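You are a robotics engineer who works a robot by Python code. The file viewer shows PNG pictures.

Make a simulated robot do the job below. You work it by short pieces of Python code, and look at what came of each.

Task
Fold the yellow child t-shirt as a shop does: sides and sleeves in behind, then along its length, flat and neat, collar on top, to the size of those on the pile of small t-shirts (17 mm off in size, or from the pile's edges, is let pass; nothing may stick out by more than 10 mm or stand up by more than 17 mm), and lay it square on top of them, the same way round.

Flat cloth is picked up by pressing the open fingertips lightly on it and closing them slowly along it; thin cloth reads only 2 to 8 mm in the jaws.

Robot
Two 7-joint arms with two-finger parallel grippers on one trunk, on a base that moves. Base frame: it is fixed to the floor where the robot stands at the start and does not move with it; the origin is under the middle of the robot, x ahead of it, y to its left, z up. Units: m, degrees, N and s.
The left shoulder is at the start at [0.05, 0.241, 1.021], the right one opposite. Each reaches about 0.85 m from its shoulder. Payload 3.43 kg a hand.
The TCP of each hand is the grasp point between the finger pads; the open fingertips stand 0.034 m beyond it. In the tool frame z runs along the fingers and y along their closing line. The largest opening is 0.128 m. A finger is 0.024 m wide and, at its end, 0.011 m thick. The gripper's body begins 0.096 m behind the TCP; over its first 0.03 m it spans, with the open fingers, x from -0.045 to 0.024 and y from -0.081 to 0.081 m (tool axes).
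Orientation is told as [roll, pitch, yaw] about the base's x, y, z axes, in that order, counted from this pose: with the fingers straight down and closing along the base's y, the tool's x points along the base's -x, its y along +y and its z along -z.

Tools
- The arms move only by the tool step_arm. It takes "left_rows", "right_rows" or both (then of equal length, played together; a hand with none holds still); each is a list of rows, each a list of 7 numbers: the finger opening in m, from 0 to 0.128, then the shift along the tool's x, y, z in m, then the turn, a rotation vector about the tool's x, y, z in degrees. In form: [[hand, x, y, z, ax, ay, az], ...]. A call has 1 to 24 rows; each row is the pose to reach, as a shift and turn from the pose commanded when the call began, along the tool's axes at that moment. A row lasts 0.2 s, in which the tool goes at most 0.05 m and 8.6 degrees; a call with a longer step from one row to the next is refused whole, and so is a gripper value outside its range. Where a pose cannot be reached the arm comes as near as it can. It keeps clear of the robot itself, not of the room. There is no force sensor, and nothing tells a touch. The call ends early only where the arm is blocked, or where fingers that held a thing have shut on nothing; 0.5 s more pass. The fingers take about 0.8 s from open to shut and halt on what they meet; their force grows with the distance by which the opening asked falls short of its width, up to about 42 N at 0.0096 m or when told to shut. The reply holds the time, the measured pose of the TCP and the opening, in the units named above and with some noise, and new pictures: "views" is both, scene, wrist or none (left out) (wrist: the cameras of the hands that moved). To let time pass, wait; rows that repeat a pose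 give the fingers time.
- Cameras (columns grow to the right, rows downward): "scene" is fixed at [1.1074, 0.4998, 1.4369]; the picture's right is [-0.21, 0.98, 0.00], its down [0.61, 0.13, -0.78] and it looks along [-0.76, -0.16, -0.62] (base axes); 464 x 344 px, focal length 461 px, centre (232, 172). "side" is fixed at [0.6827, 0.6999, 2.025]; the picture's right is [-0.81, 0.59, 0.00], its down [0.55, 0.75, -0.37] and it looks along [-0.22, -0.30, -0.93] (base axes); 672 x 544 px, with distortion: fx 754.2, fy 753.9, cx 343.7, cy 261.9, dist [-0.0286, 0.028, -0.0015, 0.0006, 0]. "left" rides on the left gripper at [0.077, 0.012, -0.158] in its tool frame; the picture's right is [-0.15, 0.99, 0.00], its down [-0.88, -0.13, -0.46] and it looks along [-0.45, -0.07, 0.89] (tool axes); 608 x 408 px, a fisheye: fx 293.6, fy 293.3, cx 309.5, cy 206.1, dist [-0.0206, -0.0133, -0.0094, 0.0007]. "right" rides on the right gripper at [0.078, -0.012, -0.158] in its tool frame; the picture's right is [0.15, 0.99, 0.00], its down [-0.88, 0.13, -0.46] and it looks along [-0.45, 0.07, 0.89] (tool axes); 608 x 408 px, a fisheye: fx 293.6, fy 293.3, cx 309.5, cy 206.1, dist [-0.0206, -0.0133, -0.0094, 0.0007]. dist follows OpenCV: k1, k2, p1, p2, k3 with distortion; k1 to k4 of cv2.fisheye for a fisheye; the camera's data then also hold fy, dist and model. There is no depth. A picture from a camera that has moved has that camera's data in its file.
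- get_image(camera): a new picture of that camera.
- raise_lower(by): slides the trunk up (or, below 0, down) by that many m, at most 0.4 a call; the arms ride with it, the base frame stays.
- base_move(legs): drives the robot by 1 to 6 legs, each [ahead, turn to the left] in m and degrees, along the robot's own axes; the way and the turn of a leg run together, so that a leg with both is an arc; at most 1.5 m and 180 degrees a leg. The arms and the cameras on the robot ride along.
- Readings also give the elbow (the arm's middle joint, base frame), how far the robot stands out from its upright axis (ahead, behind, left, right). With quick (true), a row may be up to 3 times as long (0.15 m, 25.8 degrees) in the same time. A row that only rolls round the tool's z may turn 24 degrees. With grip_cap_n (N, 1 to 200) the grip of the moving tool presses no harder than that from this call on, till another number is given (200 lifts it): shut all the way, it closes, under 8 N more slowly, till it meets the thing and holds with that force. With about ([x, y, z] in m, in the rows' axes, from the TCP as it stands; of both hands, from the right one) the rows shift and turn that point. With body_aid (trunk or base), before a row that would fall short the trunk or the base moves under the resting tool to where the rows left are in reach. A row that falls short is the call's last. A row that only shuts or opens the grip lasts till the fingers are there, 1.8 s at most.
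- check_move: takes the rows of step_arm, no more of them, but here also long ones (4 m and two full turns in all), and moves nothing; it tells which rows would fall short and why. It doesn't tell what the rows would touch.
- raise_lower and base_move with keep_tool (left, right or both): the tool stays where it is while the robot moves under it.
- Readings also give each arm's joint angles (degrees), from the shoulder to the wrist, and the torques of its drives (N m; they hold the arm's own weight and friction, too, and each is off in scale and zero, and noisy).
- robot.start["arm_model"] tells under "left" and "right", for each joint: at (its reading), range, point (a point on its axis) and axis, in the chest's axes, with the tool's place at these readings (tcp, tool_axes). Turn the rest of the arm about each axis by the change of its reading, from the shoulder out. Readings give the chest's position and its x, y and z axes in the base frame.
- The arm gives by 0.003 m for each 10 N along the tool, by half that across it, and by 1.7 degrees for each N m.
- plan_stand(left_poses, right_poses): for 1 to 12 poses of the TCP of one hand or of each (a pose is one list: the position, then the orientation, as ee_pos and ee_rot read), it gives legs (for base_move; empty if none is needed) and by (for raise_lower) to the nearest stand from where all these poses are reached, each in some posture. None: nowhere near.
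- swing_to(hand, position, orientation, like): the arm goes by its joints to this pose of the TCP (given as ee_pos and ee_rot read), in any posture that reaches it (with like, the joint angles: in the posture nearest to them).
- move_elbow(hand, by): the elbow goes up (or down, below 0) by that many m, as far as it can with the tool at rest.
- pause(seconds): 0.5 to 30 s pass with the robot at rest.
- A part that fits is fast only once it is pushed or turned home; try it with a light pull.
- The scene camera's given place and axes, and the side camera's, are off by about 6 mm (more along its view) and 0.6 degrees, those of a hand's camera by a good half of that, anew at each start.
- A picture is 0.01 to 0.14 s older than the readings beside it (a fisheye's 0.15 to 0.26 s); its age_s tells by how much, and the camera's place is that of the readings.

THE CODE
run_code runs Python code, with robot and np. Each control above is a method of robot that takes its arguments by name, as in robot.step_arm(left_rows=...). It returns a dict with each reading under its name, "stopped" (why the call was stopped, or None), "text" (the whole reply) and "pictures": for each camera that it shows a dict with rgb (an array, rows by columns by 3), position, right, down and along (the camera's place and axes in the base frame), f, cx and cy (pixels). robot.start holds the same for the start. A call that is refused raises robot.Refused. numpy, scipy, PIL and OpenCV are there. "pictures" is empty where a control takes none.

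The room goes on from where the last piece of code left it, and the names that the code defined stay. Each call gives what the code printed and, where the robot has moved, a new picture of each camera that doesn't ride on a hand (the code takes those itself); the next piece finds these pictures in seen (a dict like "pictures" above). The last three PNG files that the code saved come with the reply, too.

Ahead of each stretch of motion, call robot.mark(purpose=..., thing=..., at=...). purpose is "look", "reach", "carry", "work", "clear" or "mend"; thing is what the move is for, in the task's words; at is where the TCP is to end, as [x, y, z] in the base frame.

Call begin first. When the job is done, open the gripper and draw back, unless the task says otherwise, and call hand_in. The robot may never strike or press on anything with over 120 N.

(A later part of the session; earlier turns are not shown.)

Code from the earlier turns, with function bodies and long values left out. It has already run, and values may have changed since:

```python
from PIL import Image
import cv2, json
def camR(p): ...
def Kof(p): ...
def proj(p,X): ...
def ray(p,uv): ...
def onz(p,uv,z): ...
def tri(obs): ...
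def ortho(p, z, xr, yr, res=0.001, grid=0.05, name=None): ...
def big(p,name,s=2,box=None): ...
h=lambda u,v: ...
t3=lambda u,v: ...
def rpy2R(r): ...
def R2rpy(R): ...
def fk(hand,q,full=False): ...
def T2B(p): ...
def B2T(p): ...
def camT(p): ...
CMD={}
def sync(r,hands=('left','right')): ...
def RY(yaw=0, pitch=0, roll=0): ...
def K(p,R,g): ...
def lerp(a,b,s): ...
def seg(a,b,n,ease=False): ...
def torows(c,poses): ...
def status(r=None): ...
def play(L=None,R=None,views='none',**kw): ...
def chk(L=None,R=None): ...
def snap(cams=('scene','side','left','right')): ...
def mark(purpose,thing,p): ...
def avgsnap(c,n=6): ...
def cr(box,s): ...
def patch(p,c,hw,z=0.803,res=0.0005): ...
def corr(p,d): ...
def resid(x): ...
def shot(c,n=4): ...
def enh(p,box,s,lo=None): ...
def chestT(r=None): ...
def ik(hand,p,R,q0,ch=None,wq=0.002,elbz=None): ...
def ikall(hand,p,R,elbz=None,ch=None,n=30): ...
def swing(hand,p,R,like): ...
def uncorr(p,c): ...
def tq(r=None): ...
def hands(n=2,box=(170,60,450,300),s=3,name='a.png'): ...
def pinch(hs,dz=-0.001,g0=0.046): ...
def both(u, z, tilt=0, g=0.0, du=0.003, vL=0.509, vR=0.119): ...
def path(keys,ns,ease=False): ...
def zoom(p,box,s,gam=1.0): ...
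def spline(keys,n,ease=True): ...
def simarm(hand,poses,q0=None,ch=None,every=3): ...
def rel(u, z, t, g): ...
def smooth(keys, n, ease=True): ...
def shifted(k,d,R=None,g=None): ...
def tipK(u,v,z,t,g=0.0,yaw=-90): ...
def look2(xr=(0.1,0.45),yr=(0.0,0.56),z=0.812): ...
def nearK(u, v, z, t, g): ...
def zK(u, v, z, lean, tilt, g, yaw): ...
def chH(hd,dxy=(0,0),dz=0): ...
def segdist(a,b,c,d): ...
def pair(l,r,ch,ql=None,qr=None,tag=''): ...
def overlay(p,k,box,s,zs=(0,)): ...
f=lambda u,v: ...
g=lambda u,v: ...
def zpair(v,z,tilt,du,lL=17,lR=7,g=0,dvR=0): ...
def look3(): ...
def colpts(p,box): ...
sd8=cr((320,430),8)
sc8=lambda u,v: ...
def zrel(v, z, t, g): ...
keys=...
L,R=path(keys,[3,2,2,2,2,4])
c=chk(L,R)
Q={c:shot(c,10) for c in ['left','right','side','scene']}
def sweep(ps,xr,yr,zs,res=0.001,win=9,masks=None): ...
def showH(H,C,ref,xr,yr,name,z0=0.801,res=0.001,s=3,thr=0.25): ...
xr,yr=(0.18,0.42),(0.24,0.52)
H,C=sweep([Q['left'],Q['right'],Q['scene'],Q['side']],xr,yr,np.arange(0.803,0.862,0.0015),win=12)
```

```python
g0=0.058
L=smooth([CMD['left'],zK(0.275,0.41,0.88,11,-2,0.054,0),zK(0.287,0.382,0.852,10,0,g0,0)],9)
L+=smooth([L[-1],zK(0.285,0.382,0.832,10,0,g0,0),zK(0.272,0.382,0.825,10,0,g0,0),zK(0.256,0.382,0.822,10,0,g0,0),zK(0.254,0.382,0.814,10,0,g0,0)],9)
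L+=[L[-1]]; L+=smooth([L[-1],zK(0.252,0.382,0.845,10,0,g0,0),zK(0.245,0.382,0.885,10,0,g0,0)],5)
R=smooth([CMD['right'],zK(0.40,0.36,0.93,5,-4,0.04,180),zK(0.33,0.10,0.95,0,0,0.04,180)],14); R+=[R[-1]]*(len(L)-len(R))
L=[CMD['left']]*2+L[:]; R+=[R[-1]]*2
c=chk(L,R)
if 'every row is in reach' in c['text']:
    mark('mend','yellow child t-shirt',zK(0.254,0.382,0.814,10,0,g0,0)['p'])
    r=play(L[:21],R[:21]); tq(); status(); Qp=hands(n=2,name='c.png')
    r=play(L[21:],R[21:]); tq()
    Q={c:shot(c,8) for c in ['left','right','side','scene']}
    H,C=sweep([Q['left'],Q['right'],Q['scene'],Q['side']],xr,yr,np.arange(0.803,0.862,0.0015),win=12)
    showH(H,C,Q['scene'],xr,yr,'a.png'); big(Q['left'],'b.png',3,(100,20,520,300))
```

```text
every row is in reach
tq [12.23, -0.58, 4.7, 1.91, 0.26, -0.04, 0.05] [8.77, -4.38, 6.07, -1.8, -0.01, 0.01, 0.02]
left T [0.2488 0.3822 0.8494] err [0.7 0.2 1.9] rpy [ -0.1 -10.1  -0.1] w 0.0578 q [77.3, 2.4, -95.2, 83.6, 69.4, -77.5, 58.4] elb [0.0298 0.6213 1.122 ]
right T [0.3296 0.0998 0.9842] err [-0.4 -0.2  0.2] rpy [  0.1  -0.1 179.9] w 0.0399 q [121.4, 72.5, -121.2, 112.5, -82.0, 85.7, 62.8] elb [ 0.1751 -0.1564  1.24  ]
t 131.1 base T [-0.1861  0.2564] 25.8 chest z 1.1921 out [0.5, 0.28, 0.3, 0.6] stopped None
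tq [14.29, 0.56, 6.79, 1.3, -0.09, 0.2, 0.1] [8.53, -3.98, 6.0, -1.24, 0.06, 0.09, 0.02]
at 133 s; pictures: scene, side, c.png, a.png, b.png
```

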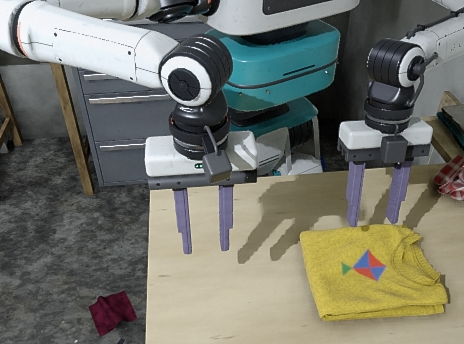

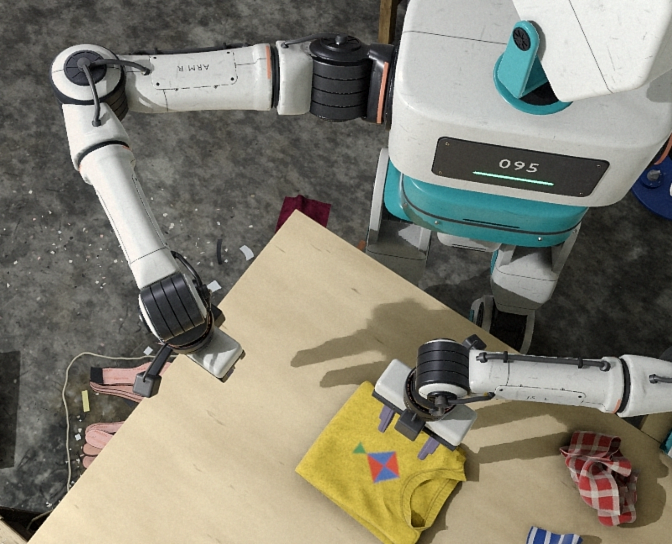

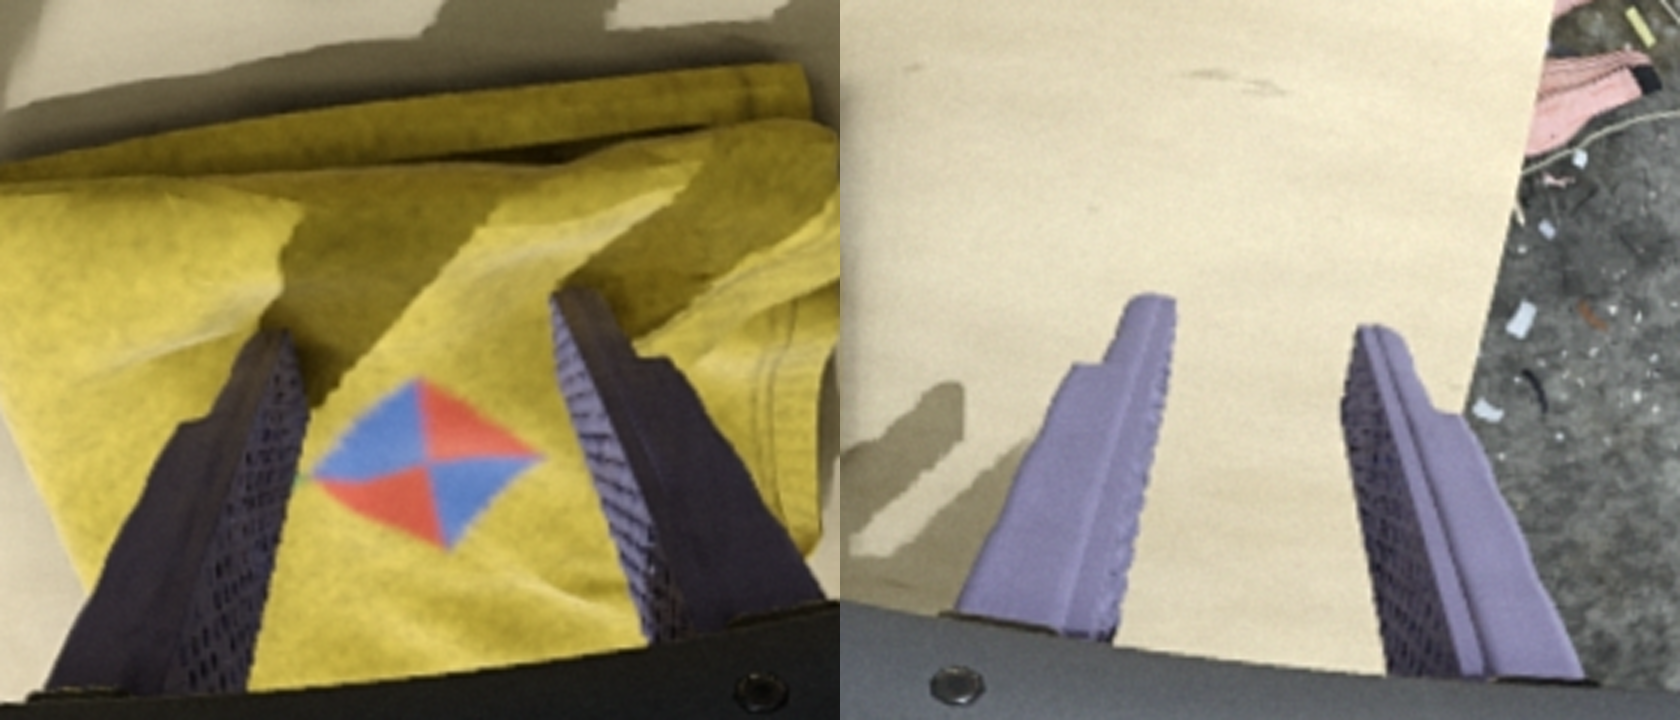

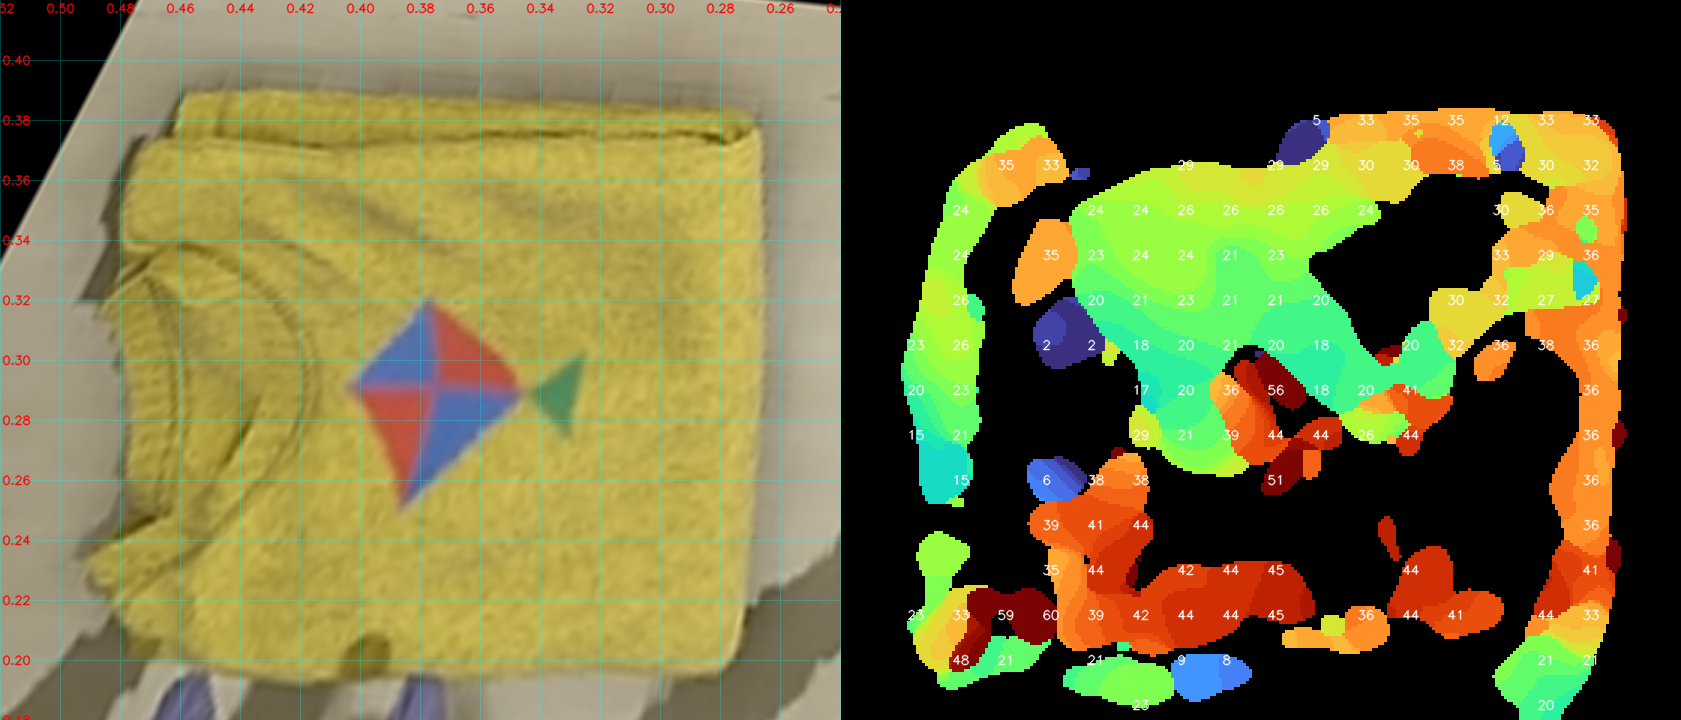

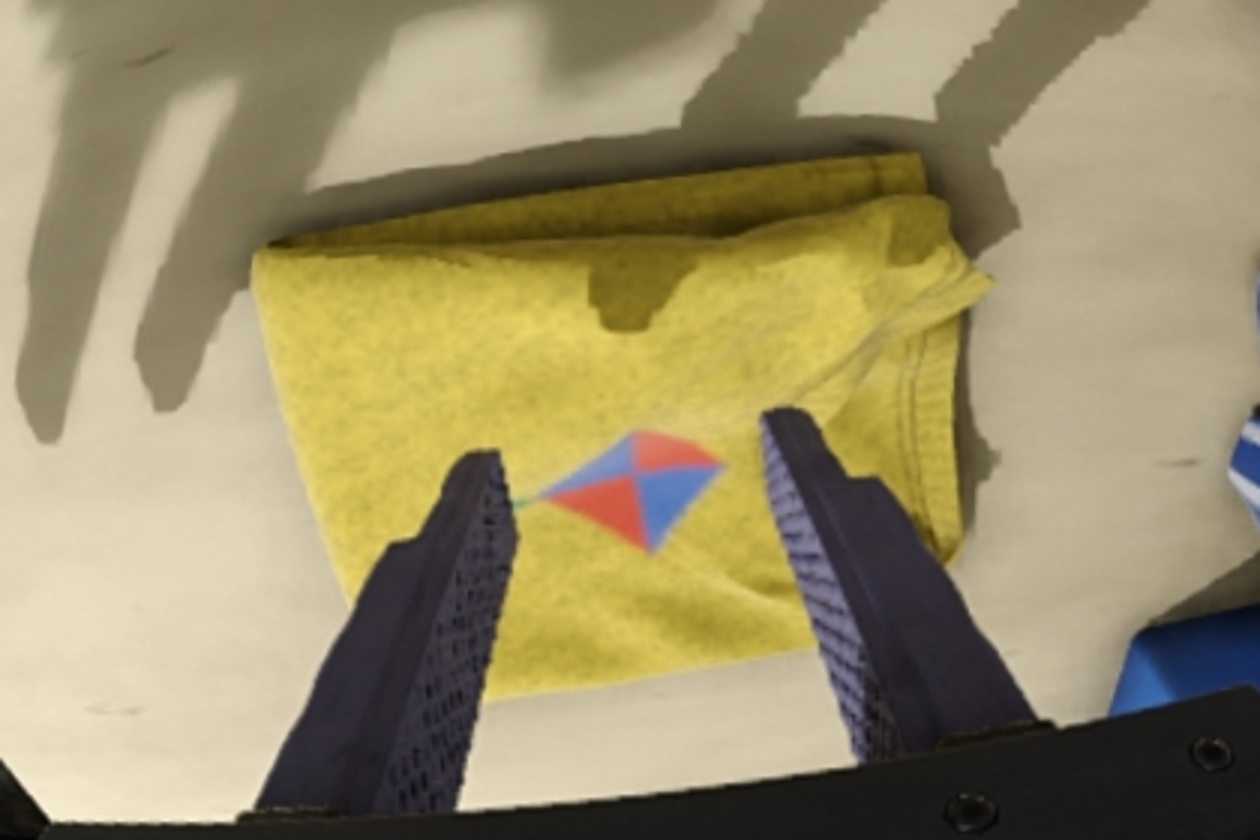

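```python
GR=zK(0.283,0.472,0.865,6,0,0.04,180); GL=zK(0.11,0.47,0.89,22,0,0.046,0)
L=smooth([CMD['left'],GL],9); R=smooth([CMD['right'],zK(0.33,0.33,0.91,4,0,0.04,180),GR],15); L+=[L[-1]]*6
simarm('left',L[:9],every=8); simarm('right',R,every=7); c=chk(L,R)
if 'every row is in reach' in c['text']:
    mark('mend','yellow child t-shirt',GR['p'])
    r=play(L,R); status()
    Q={c:shot(c,8) for c in ['left','right','side','scene']}
    Image.fromarray(zoom(Q['right'],(230,70,480,300),5,0.9)).save('a.png'); Image.fromarray(zoom(Q['left'],(60,130,380,310),5,0.8)).save('b.png')
```

```text
left 0 [0.229 0.389 0.919] [ 84.   6. -91.  94.  74. -84.  63.] 0.0 elb [0.03 0.64 1.16] wr [0.18 0.39 1.15]
left 8 [0.097 0.47  0.922] [ 82.  35. -95. 137.  57. -83.  78.] 0.0 elb [-0.08  0.76  1.15] wr [0.01 0.47 1.14]
right 0 [0.33  0.117 0.982] [ 120.   70. -121.  112.  -82.   84.   65.] 0.0 elb [ 0.18 -0.15  1.25] wr [0.33 0.12 1.22]
right 7 [0.328 0.308 0.949] [ 109.   35. -116.   98.  -80.   73.   84.] 0.0 elb [0.26 0.02 1.27] wr [0.31 0.31 1.18]
right 14 [0.279 0.472 0.899] [  99.    5. -114.   75.  -81.   70.   94.] 0.0 elb [0.24 0.19 1.23] wr [0.25 0.47 1.13]
every row is in reach
left T [0.0975 0.47   0.9214] err [ 0.3  0.  -0.1] rpy [  0.2 -22.2  -0.2] w 0.0449 q [83.1, 35.0, -95.9, 136.8, 57.1, -82.8, 78.7] elb [-0.0784  0.7571  1.157 ]
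right T [0.2792 0.4721 0.8985] err [-0.2  0.1 -0.3] rpy [   0.3    6.  -179.9] w 0.0399 q [99.9, 4.1, -115.9, 75.1, -79.3, 69.3, 93.2] elb [0.24   0.1912 1.236 ]
t 136.2 base T [-0.1861  0.2564] 25.8 chest z 1.1912 out [0.59, 0.28, 0.46, 0.31] stopped None
at 136 s; pictures: scene, side, a.png, b.png
```

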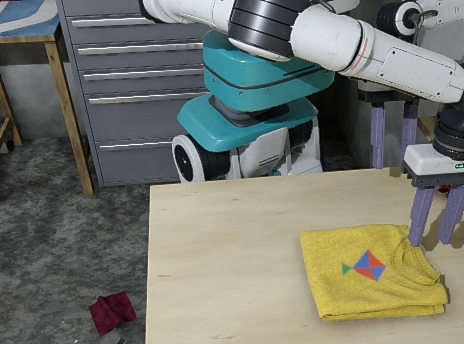

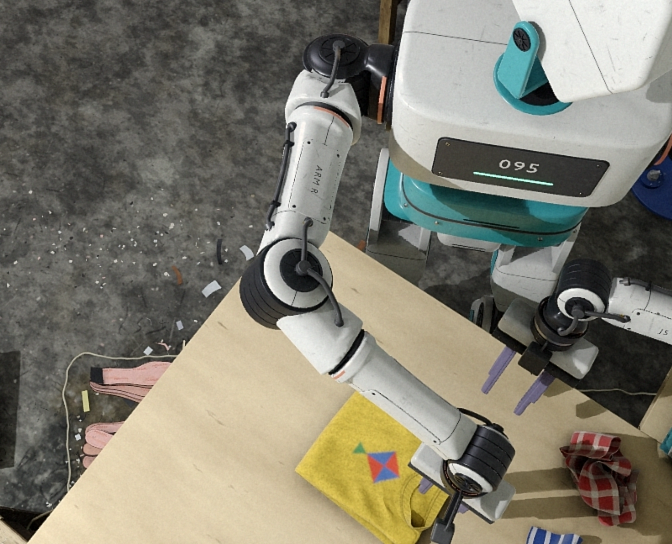

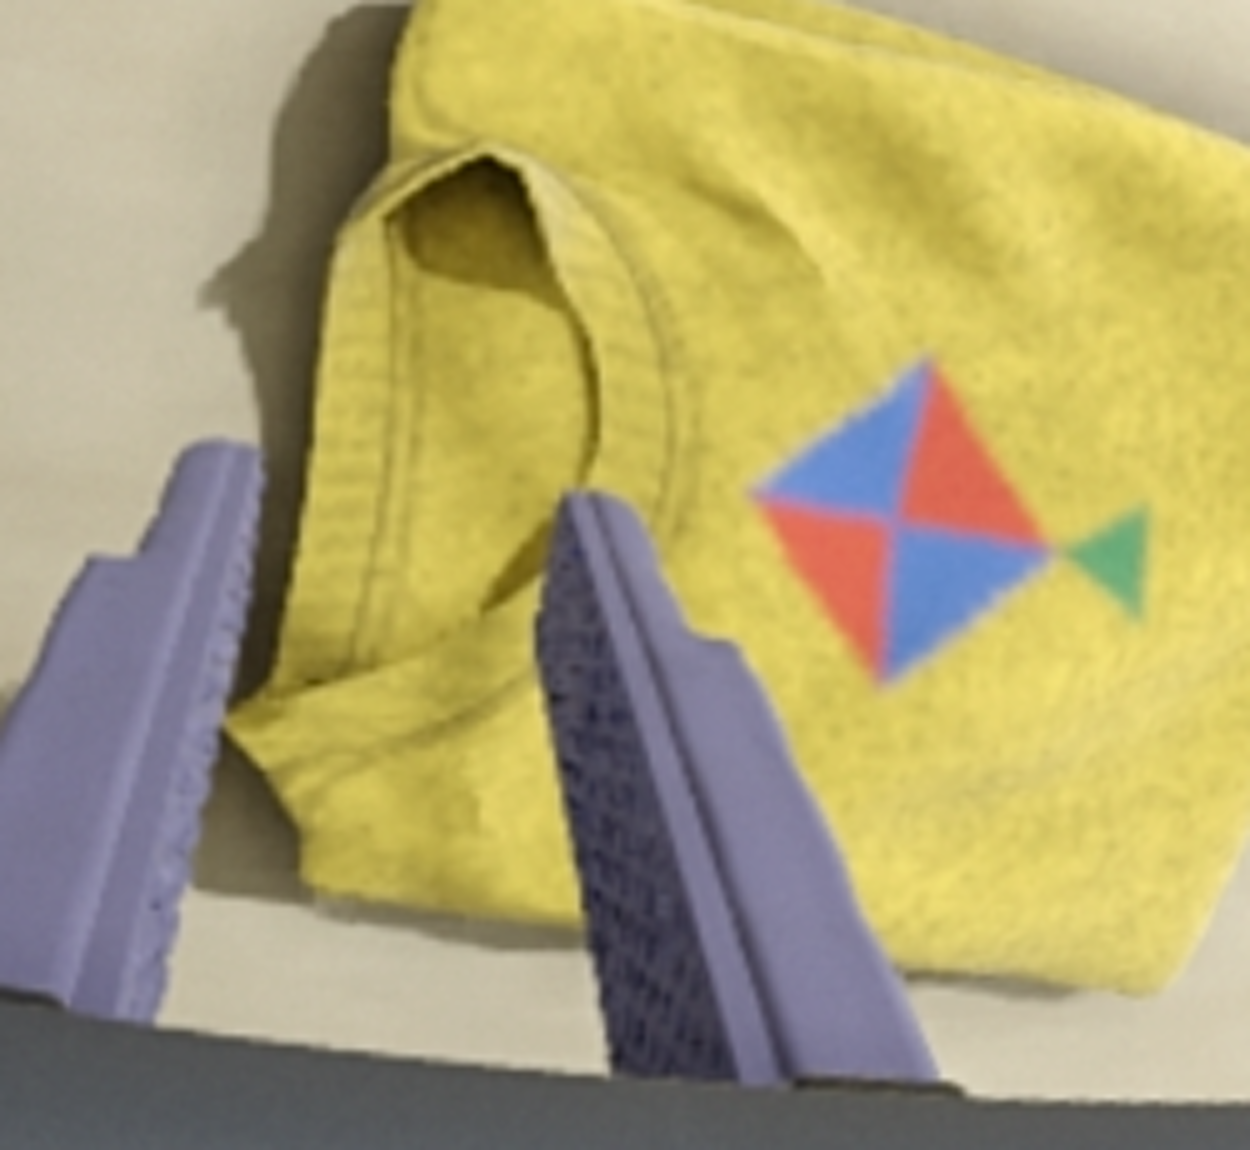

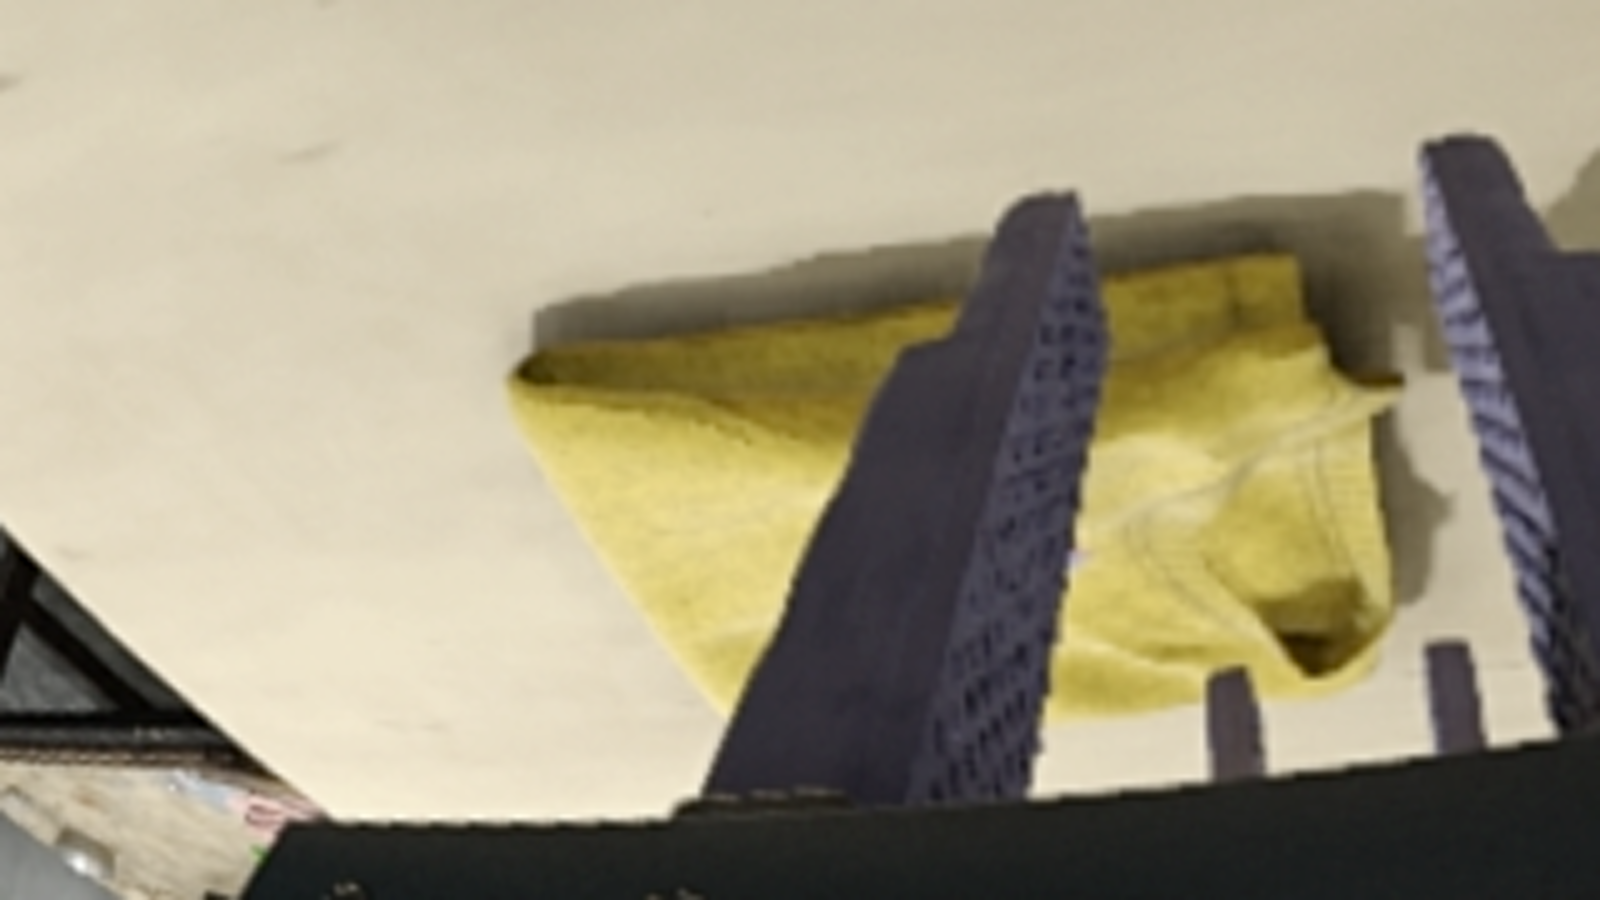

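```python
ra=cr((230,70),5); lb=cr((60,130),5)
print('far tip',tri([(Q['right'],ra(487,150)),(Q['left'],lb(1313,677))]))
print('near tip',tri([(Q['right'],ra(222,718)),(Q['left'],lb(1405,385))]))
print('near corner',tri([(Q['right'],ra(305,885)),(Q['left'],lb(1312,325))]))
print('near band junction',tri([(Q['right'],ra(272,692)),(Q['left'],lb(1370,418))]))
print('far back band',tri([(Q['right'],ra(338,238)),(Q['left'],lb(1392,610))]))
print('hem near',onz(Q['left'],[lb(1297,258)],0.813))
ortho(Q['right'],0.822,(0.17,0.40),(0.38,0.52),res=0.00025,grid=0.01,name='a.png');
```

```text
far tip (array([0.3395, 0.4642, 0.8346]), [array([5.6, 0.9]), array([ 3. , -0.6])])
near tip (array([0.2334, 0.4963, 0.8188]), [array([2.9, 0.3]), array([ 2.2, -0.2])])
near corner (array([0.2033, 0.4771, 0.8231]), [array([3.1, 0.4]), array([ 2.6, -0.4])])
near band junction (array([0.2406, 0.4875, 0.8214]), [array([3.3, 0.4]), array([ 2.4, -0.3])])
far back band (array([0.3219, 0.4871, 0.8264]), [array([3. , 0.4]), array([ 1.7, -0.2])])
hem near [[0.1923 0.473  0.813 ]]
at 136 s; pictures: a.png
```

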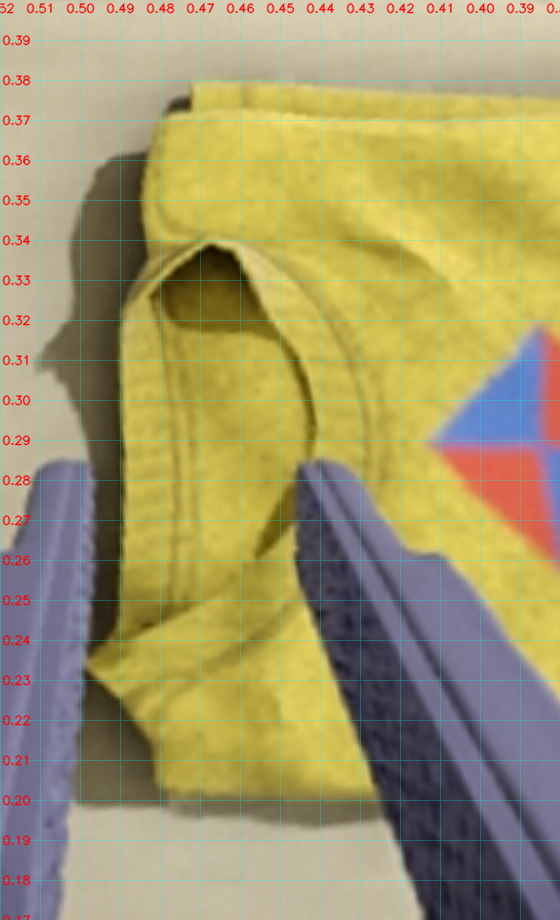

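```python
TR=zK(0.281,0.480,0.8125,4,3,0.034,180)
mark('mend','yellow child t-shirt',TR['p'])
R=smooth([CMD['right'],shifted(TR,[0,0,0.022]),TR],7)
for s in [0.16,0.32,0.48,0.64,0.82,1.0]: R.append(shifted(TR,[0,-TR['g']*s*0.33,0],g=TR['g']*(1-s)))
R+=[R[-1]]*2
R+=smooth([R[-1],zK(0.281,0.455,0.84,4,2,0,180),zK(0.281,0.425,0.885,4,0,0,180)],6)
r=play(R=R); status()
Q={c:shot(c,3) for c in ['left','right','scene']}
Image.fromarray(zoom(Q['right'],(200,40,500,300),4,0.9)).save('a.png'); Image.fromarray(zoom(Q['left'],(60,130,380,310),5,0.8)).save('b.png'); big(Q['scene'],'c.png',6,(270,170,464,344))
```

```text
left T [0.0974 0.4701 0.9215] err [ 0.1  0.1 -0. ] rpy [  0.2 -22.2  -0.2] w 0.0449 q [83.1, 35.0, -95.9, 136.9, 57.1, -82.8, 78.7] elb [-0.0784  0.7571  1.157 ]
right T [0.2781 0.4242 0.9191] err [-0.5 -0.8  0.2] rpy [ -0.3   4.1 180. ] w 0.0 q [103.5, 14.0, -115.2, 86.8, -79.1, 69.5, 94.2] elb [0.2552 0.1395 1.254 ]
t 140.8 base T [-0.1861  0.2564] 25.8 chest z 1.1913 out [0.58, 0.28, 0.46, 0.37] stopped None
at 141 s; pictures: scene, side, a.png, b.png, c.png
```

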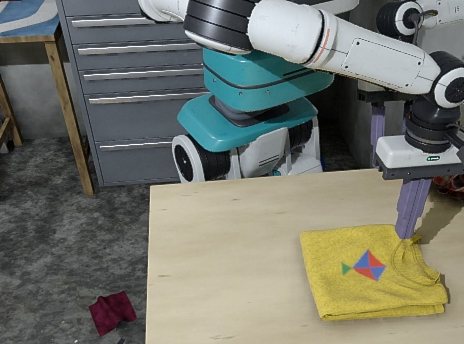

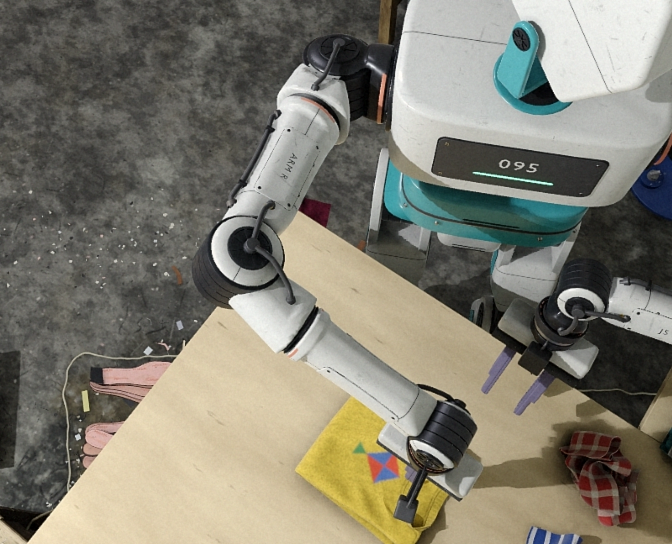

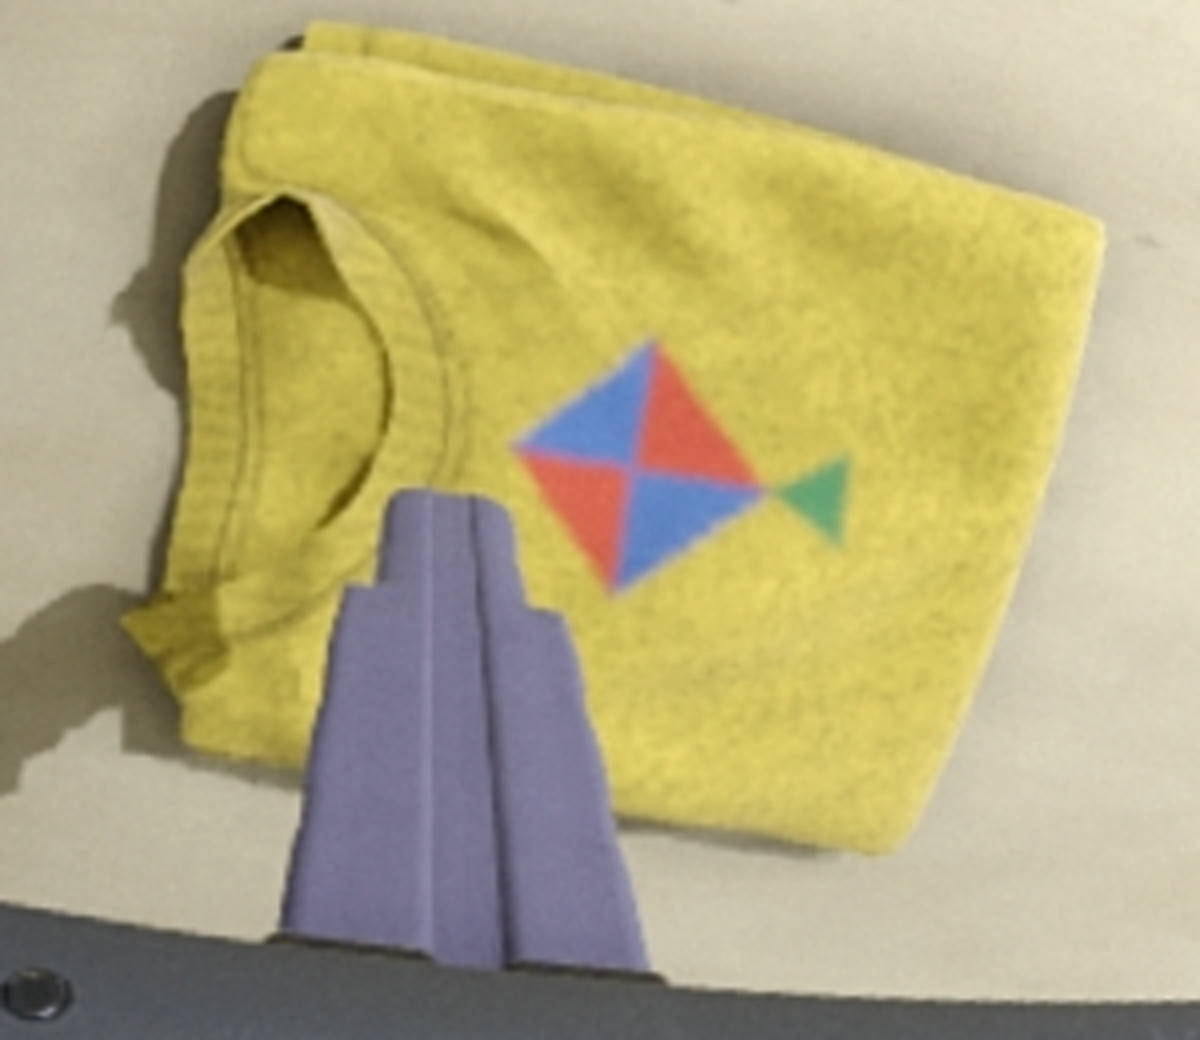

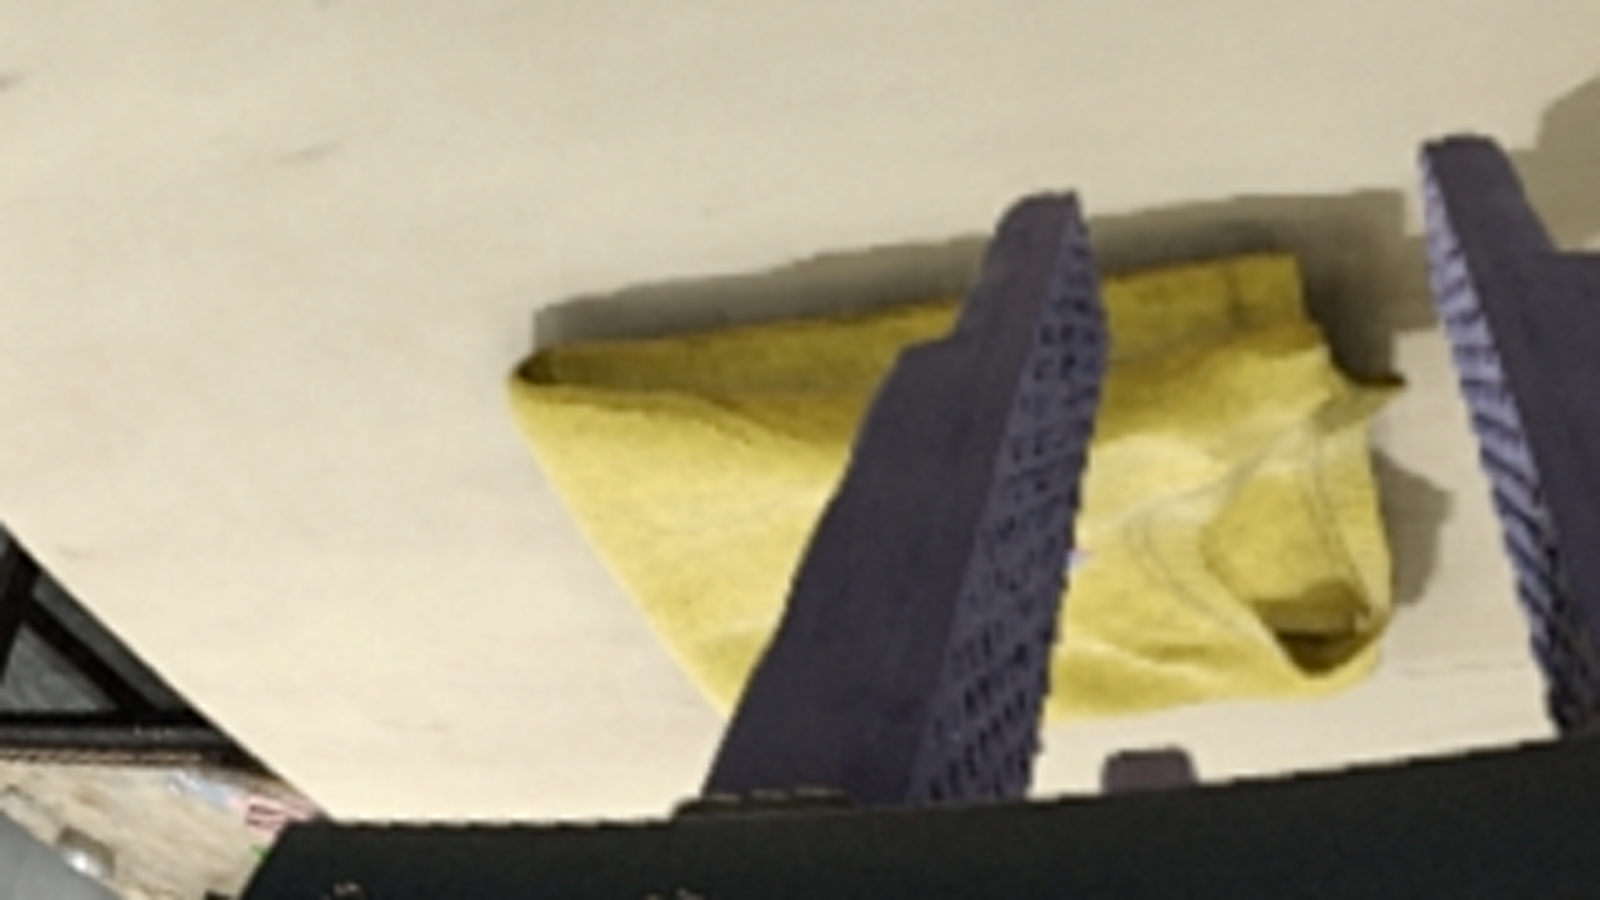

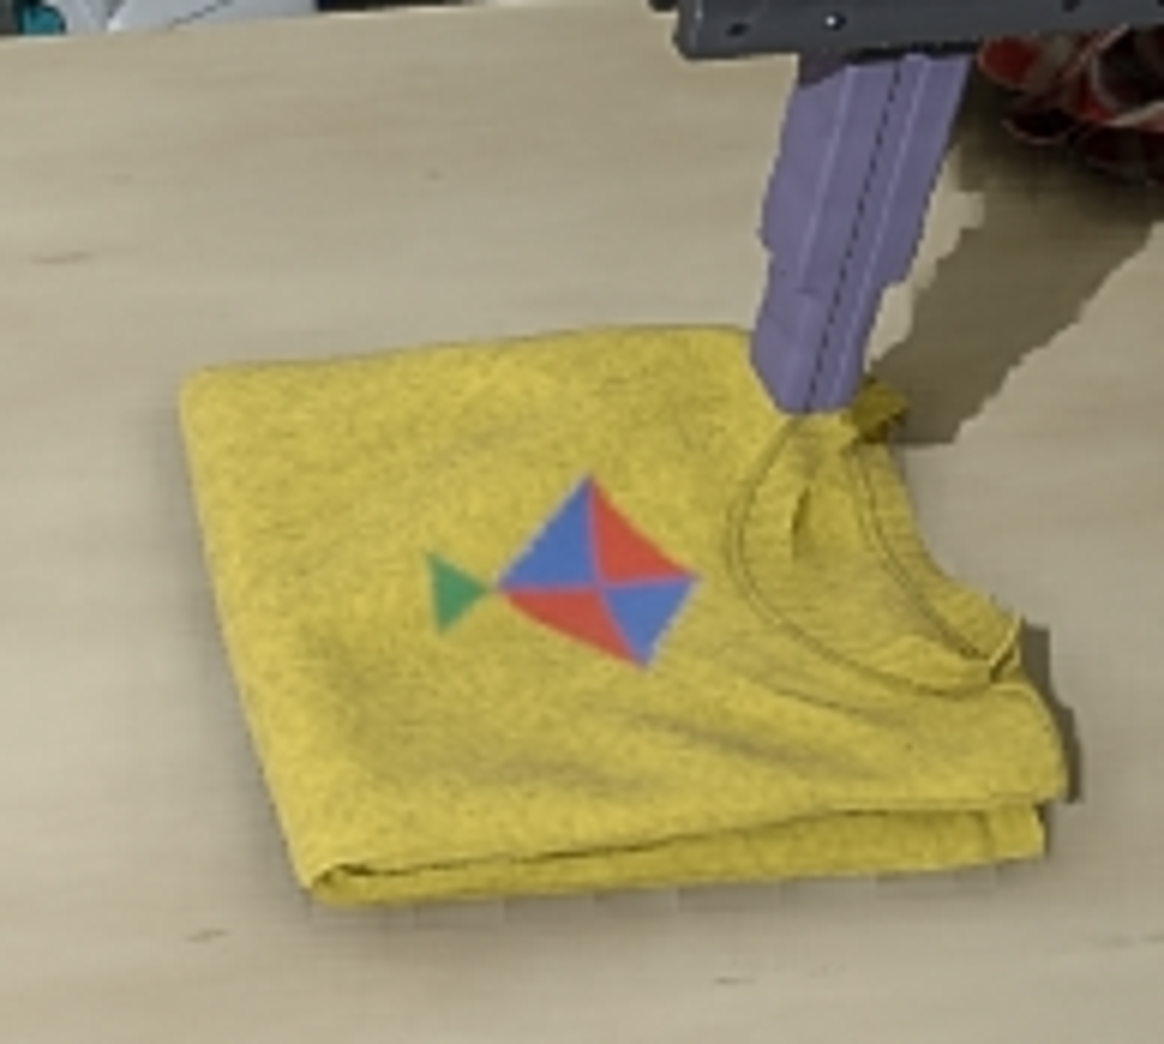

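```python
def outerK(u,v,z,lean,t,g,yaw):  # (v,z): inner tip of the +v finger
    a=np.radians(t); return zK(u,v-np.cos(a)*g/2,z+np.sin(a)*g/2,lean,t,g,yaw)
uL,lL,uR,lR=0.231,11,0.334,-7
L=smooth([CMD['left'],outerK(0.20,0.512,0.86,14,20,0.04,0),outerK(uL,0.509,0.825,lL,28,0.04,0),outerK(uL,0.507,0.8075,lL,28,0.04,0)],12)
R=smooth([CMD['right'],zK(0.33,0.46,0.875,-5,0,0.056,180),zK(uR,0.467,0.85,lR,0,0.056,180),zK(uR,0.467,0.821,lR,0,0.056,180)],12)
L+=seg(L[-1],outerK(uL,0.487,0.8075,lL,28,0.04,0),3); R+=[zK(uR,0.467,0.821,lR,0,g_,180) for g_ in (0.05,0.044,0.038)]
L+=seg(L[-1],outerK(uL,0.479,0.820,lL,28,0.0,0),6); R+=[zK(uR,0.467,0.821,lR,0,g_,180) for g_ in (0.032,0.026,0.02,0.014,0.007,0.0)]
L+=[L[-1]]*2; R+=[R[-1]]*2
pair(L[11],R[11],None); k=L[11]; print('low body corner',k['p']+k['R']@[0,0.081,-0.096],k['p']+k['R']@[-0.045,0.081,-0.096])
c=chk(L,R)
if 'every row is in reach' in c['text']:
    mark('mend','yellow child t-shirt',R[-1]['p'])
    r=play(L,R); status(); Q=hands(n=3)
```

```text
L [ 64.  33. -79.  89.  89. -64.  26.] 0.0 R [  87.    1. -110.   43.  -71.   77.   65.] 0.0 gap 0.231
low body corner [0.2062 0.6208 0.8915] [0.2504 0.6248 0.8991]
every row is in reach
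left T [0.2252 0.4951 0.849 ] err [ 0.7  0.5 -0.5] rpy [-28.7  -9.7   5.1] w 0.002 q [69.9, 32.9, -86.7, 89.4, 93.4, -58.8, 27.4] elb [-0.0816  0.7445  1.099 ]
right T [0.3383 0.467  0.855 ] err [ 0.1 -0.   0.3] rpy [   0.    -7.  -179.9] w 0.0026 q [87.1, 0.7, -110.7, 43.1, -70.0, 76.7, 64.7] elb [0.2334 0.2092 1.168 ]
t 145.5 base T [-0.1861  0.2564] 25.8 chest z 1.1913 out [0.68, 0.28, 0.46, 0.3] stopped None
at 146 s; pictures: scene, side, a.png
```

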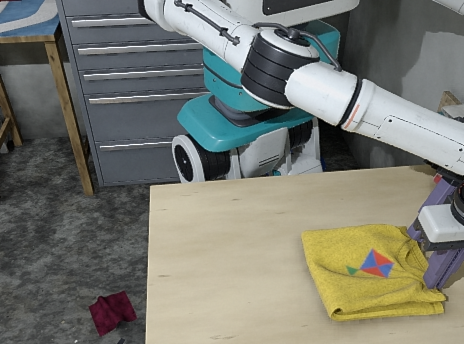

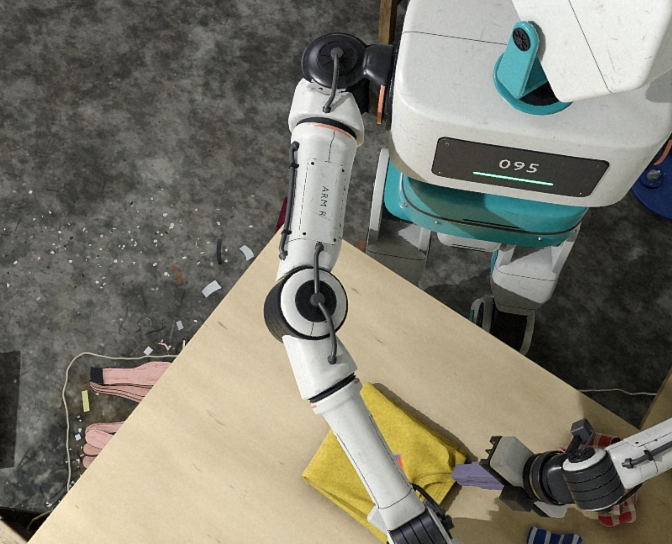

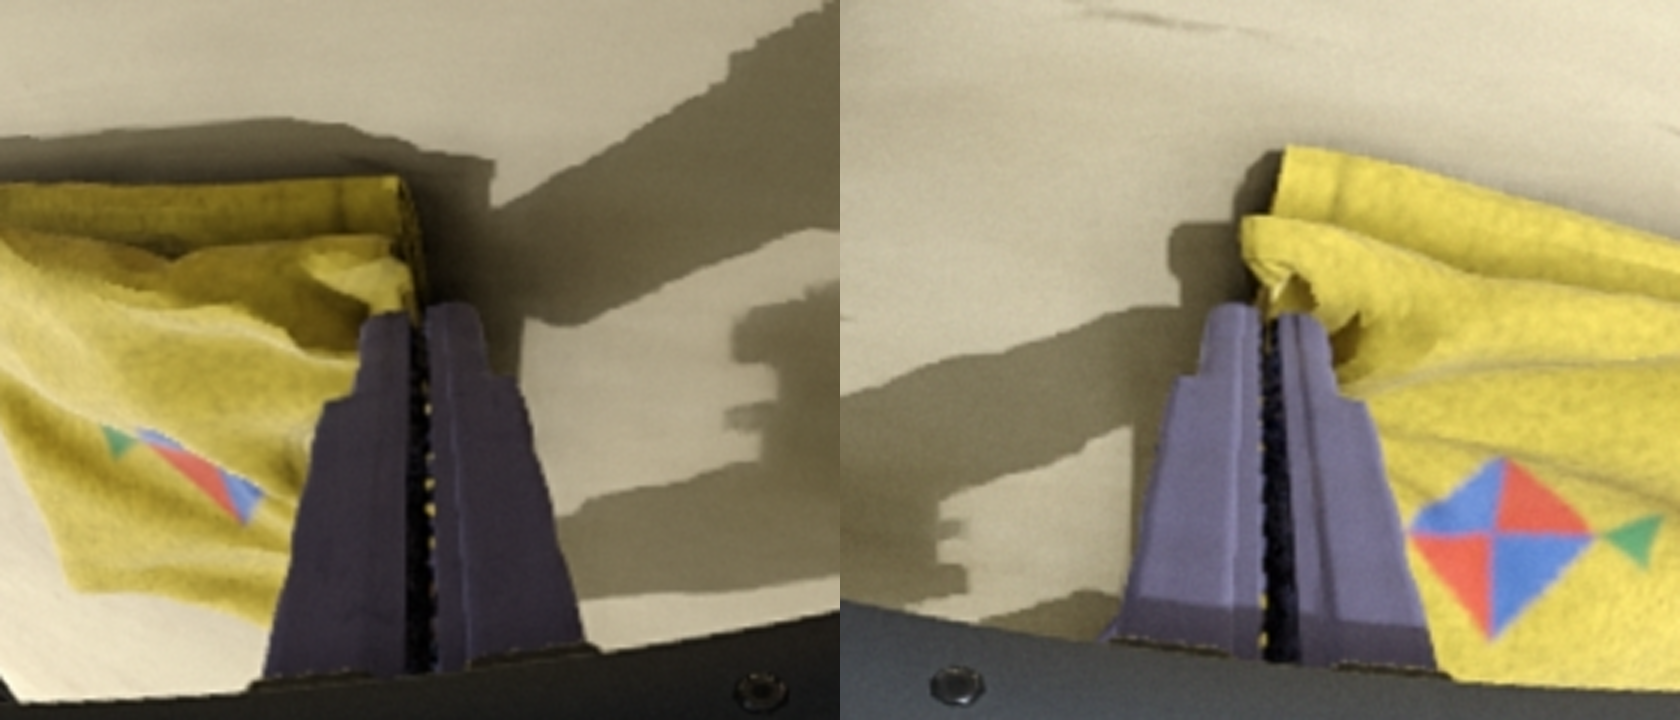

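```python
kl=[CMD['left'],zK(0.231,0.455,0.86,12,22,0,0),zK(0.231,0.39,0.925,14,14,0,0),zK(0.23,0.32,0.975,17,6,0,0),zK(0.228,0.262,0.99,18,0,0,0)]
kr=[CMD['right'],zK(0.334,0.445,0.858,-5,0,0,180),zK(0.334,0.385,0.92,-2,0,0,180),zK(0.333,0.318,0.965,2,0,0,180),zK(0.331,0.26,0.978,4,0,0,180)]
L=smooth(kl,14);R=smooth(kr,14); pair(L[-1],R[-1],chH(-9)); c=chk(L,R)
if 'every row is in reach' in c['text']:
    mark('mend','yellow child t-shirt',R[-1]['p'])
    r=play(L,R); status(); Q=hands(n=3,box=(0,0,608,330),s=1.5,name='b.png')
    Q['scene']=shot('scene'); Q['side']=shot('side')
    big(Q['scene'],'a.png',4,(130,100,464,344)); Image.fromarray(zoom(Q['side'],(255,350,475,544),5)).save('c.png')
```

```text
L [ 99.  25. -88. 120.  83. -95. 103.] 0.0 R [ 105.   -7. -103.   59.  -73.   83.   55.] 0.0 gap 0.13
every row is in reach
left T [0.2174 0.2618 1.0226] err [-0.1 -0.2  0.3] rpy [ -0.1 -18.   -0.1] w 0.002 q [100.4, -11.9, -88.4, 89.9, 82.6, -85.2, 77.1] elb [0.055  0.5494 1.247 ]
right T [0.3281 0.2603 1.0124] err [-0.6  0.3  0.5] rpy [  -0.1    4.1 -179.9] w 0.0026 q [117.1, 44.2, -115.0, 104.3, -76.6, 79.7, 80.6] elb [ 0.2405 -0.0286  1.292 ]
t 149.0 base T [-0.1861  0.2564] 25.8 chest z 1.1921 out [0.55, 0.28, 0.3, 0.52] stopped None
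at 149 s; pictures: scene, side, b.png, a.png, c.png
```

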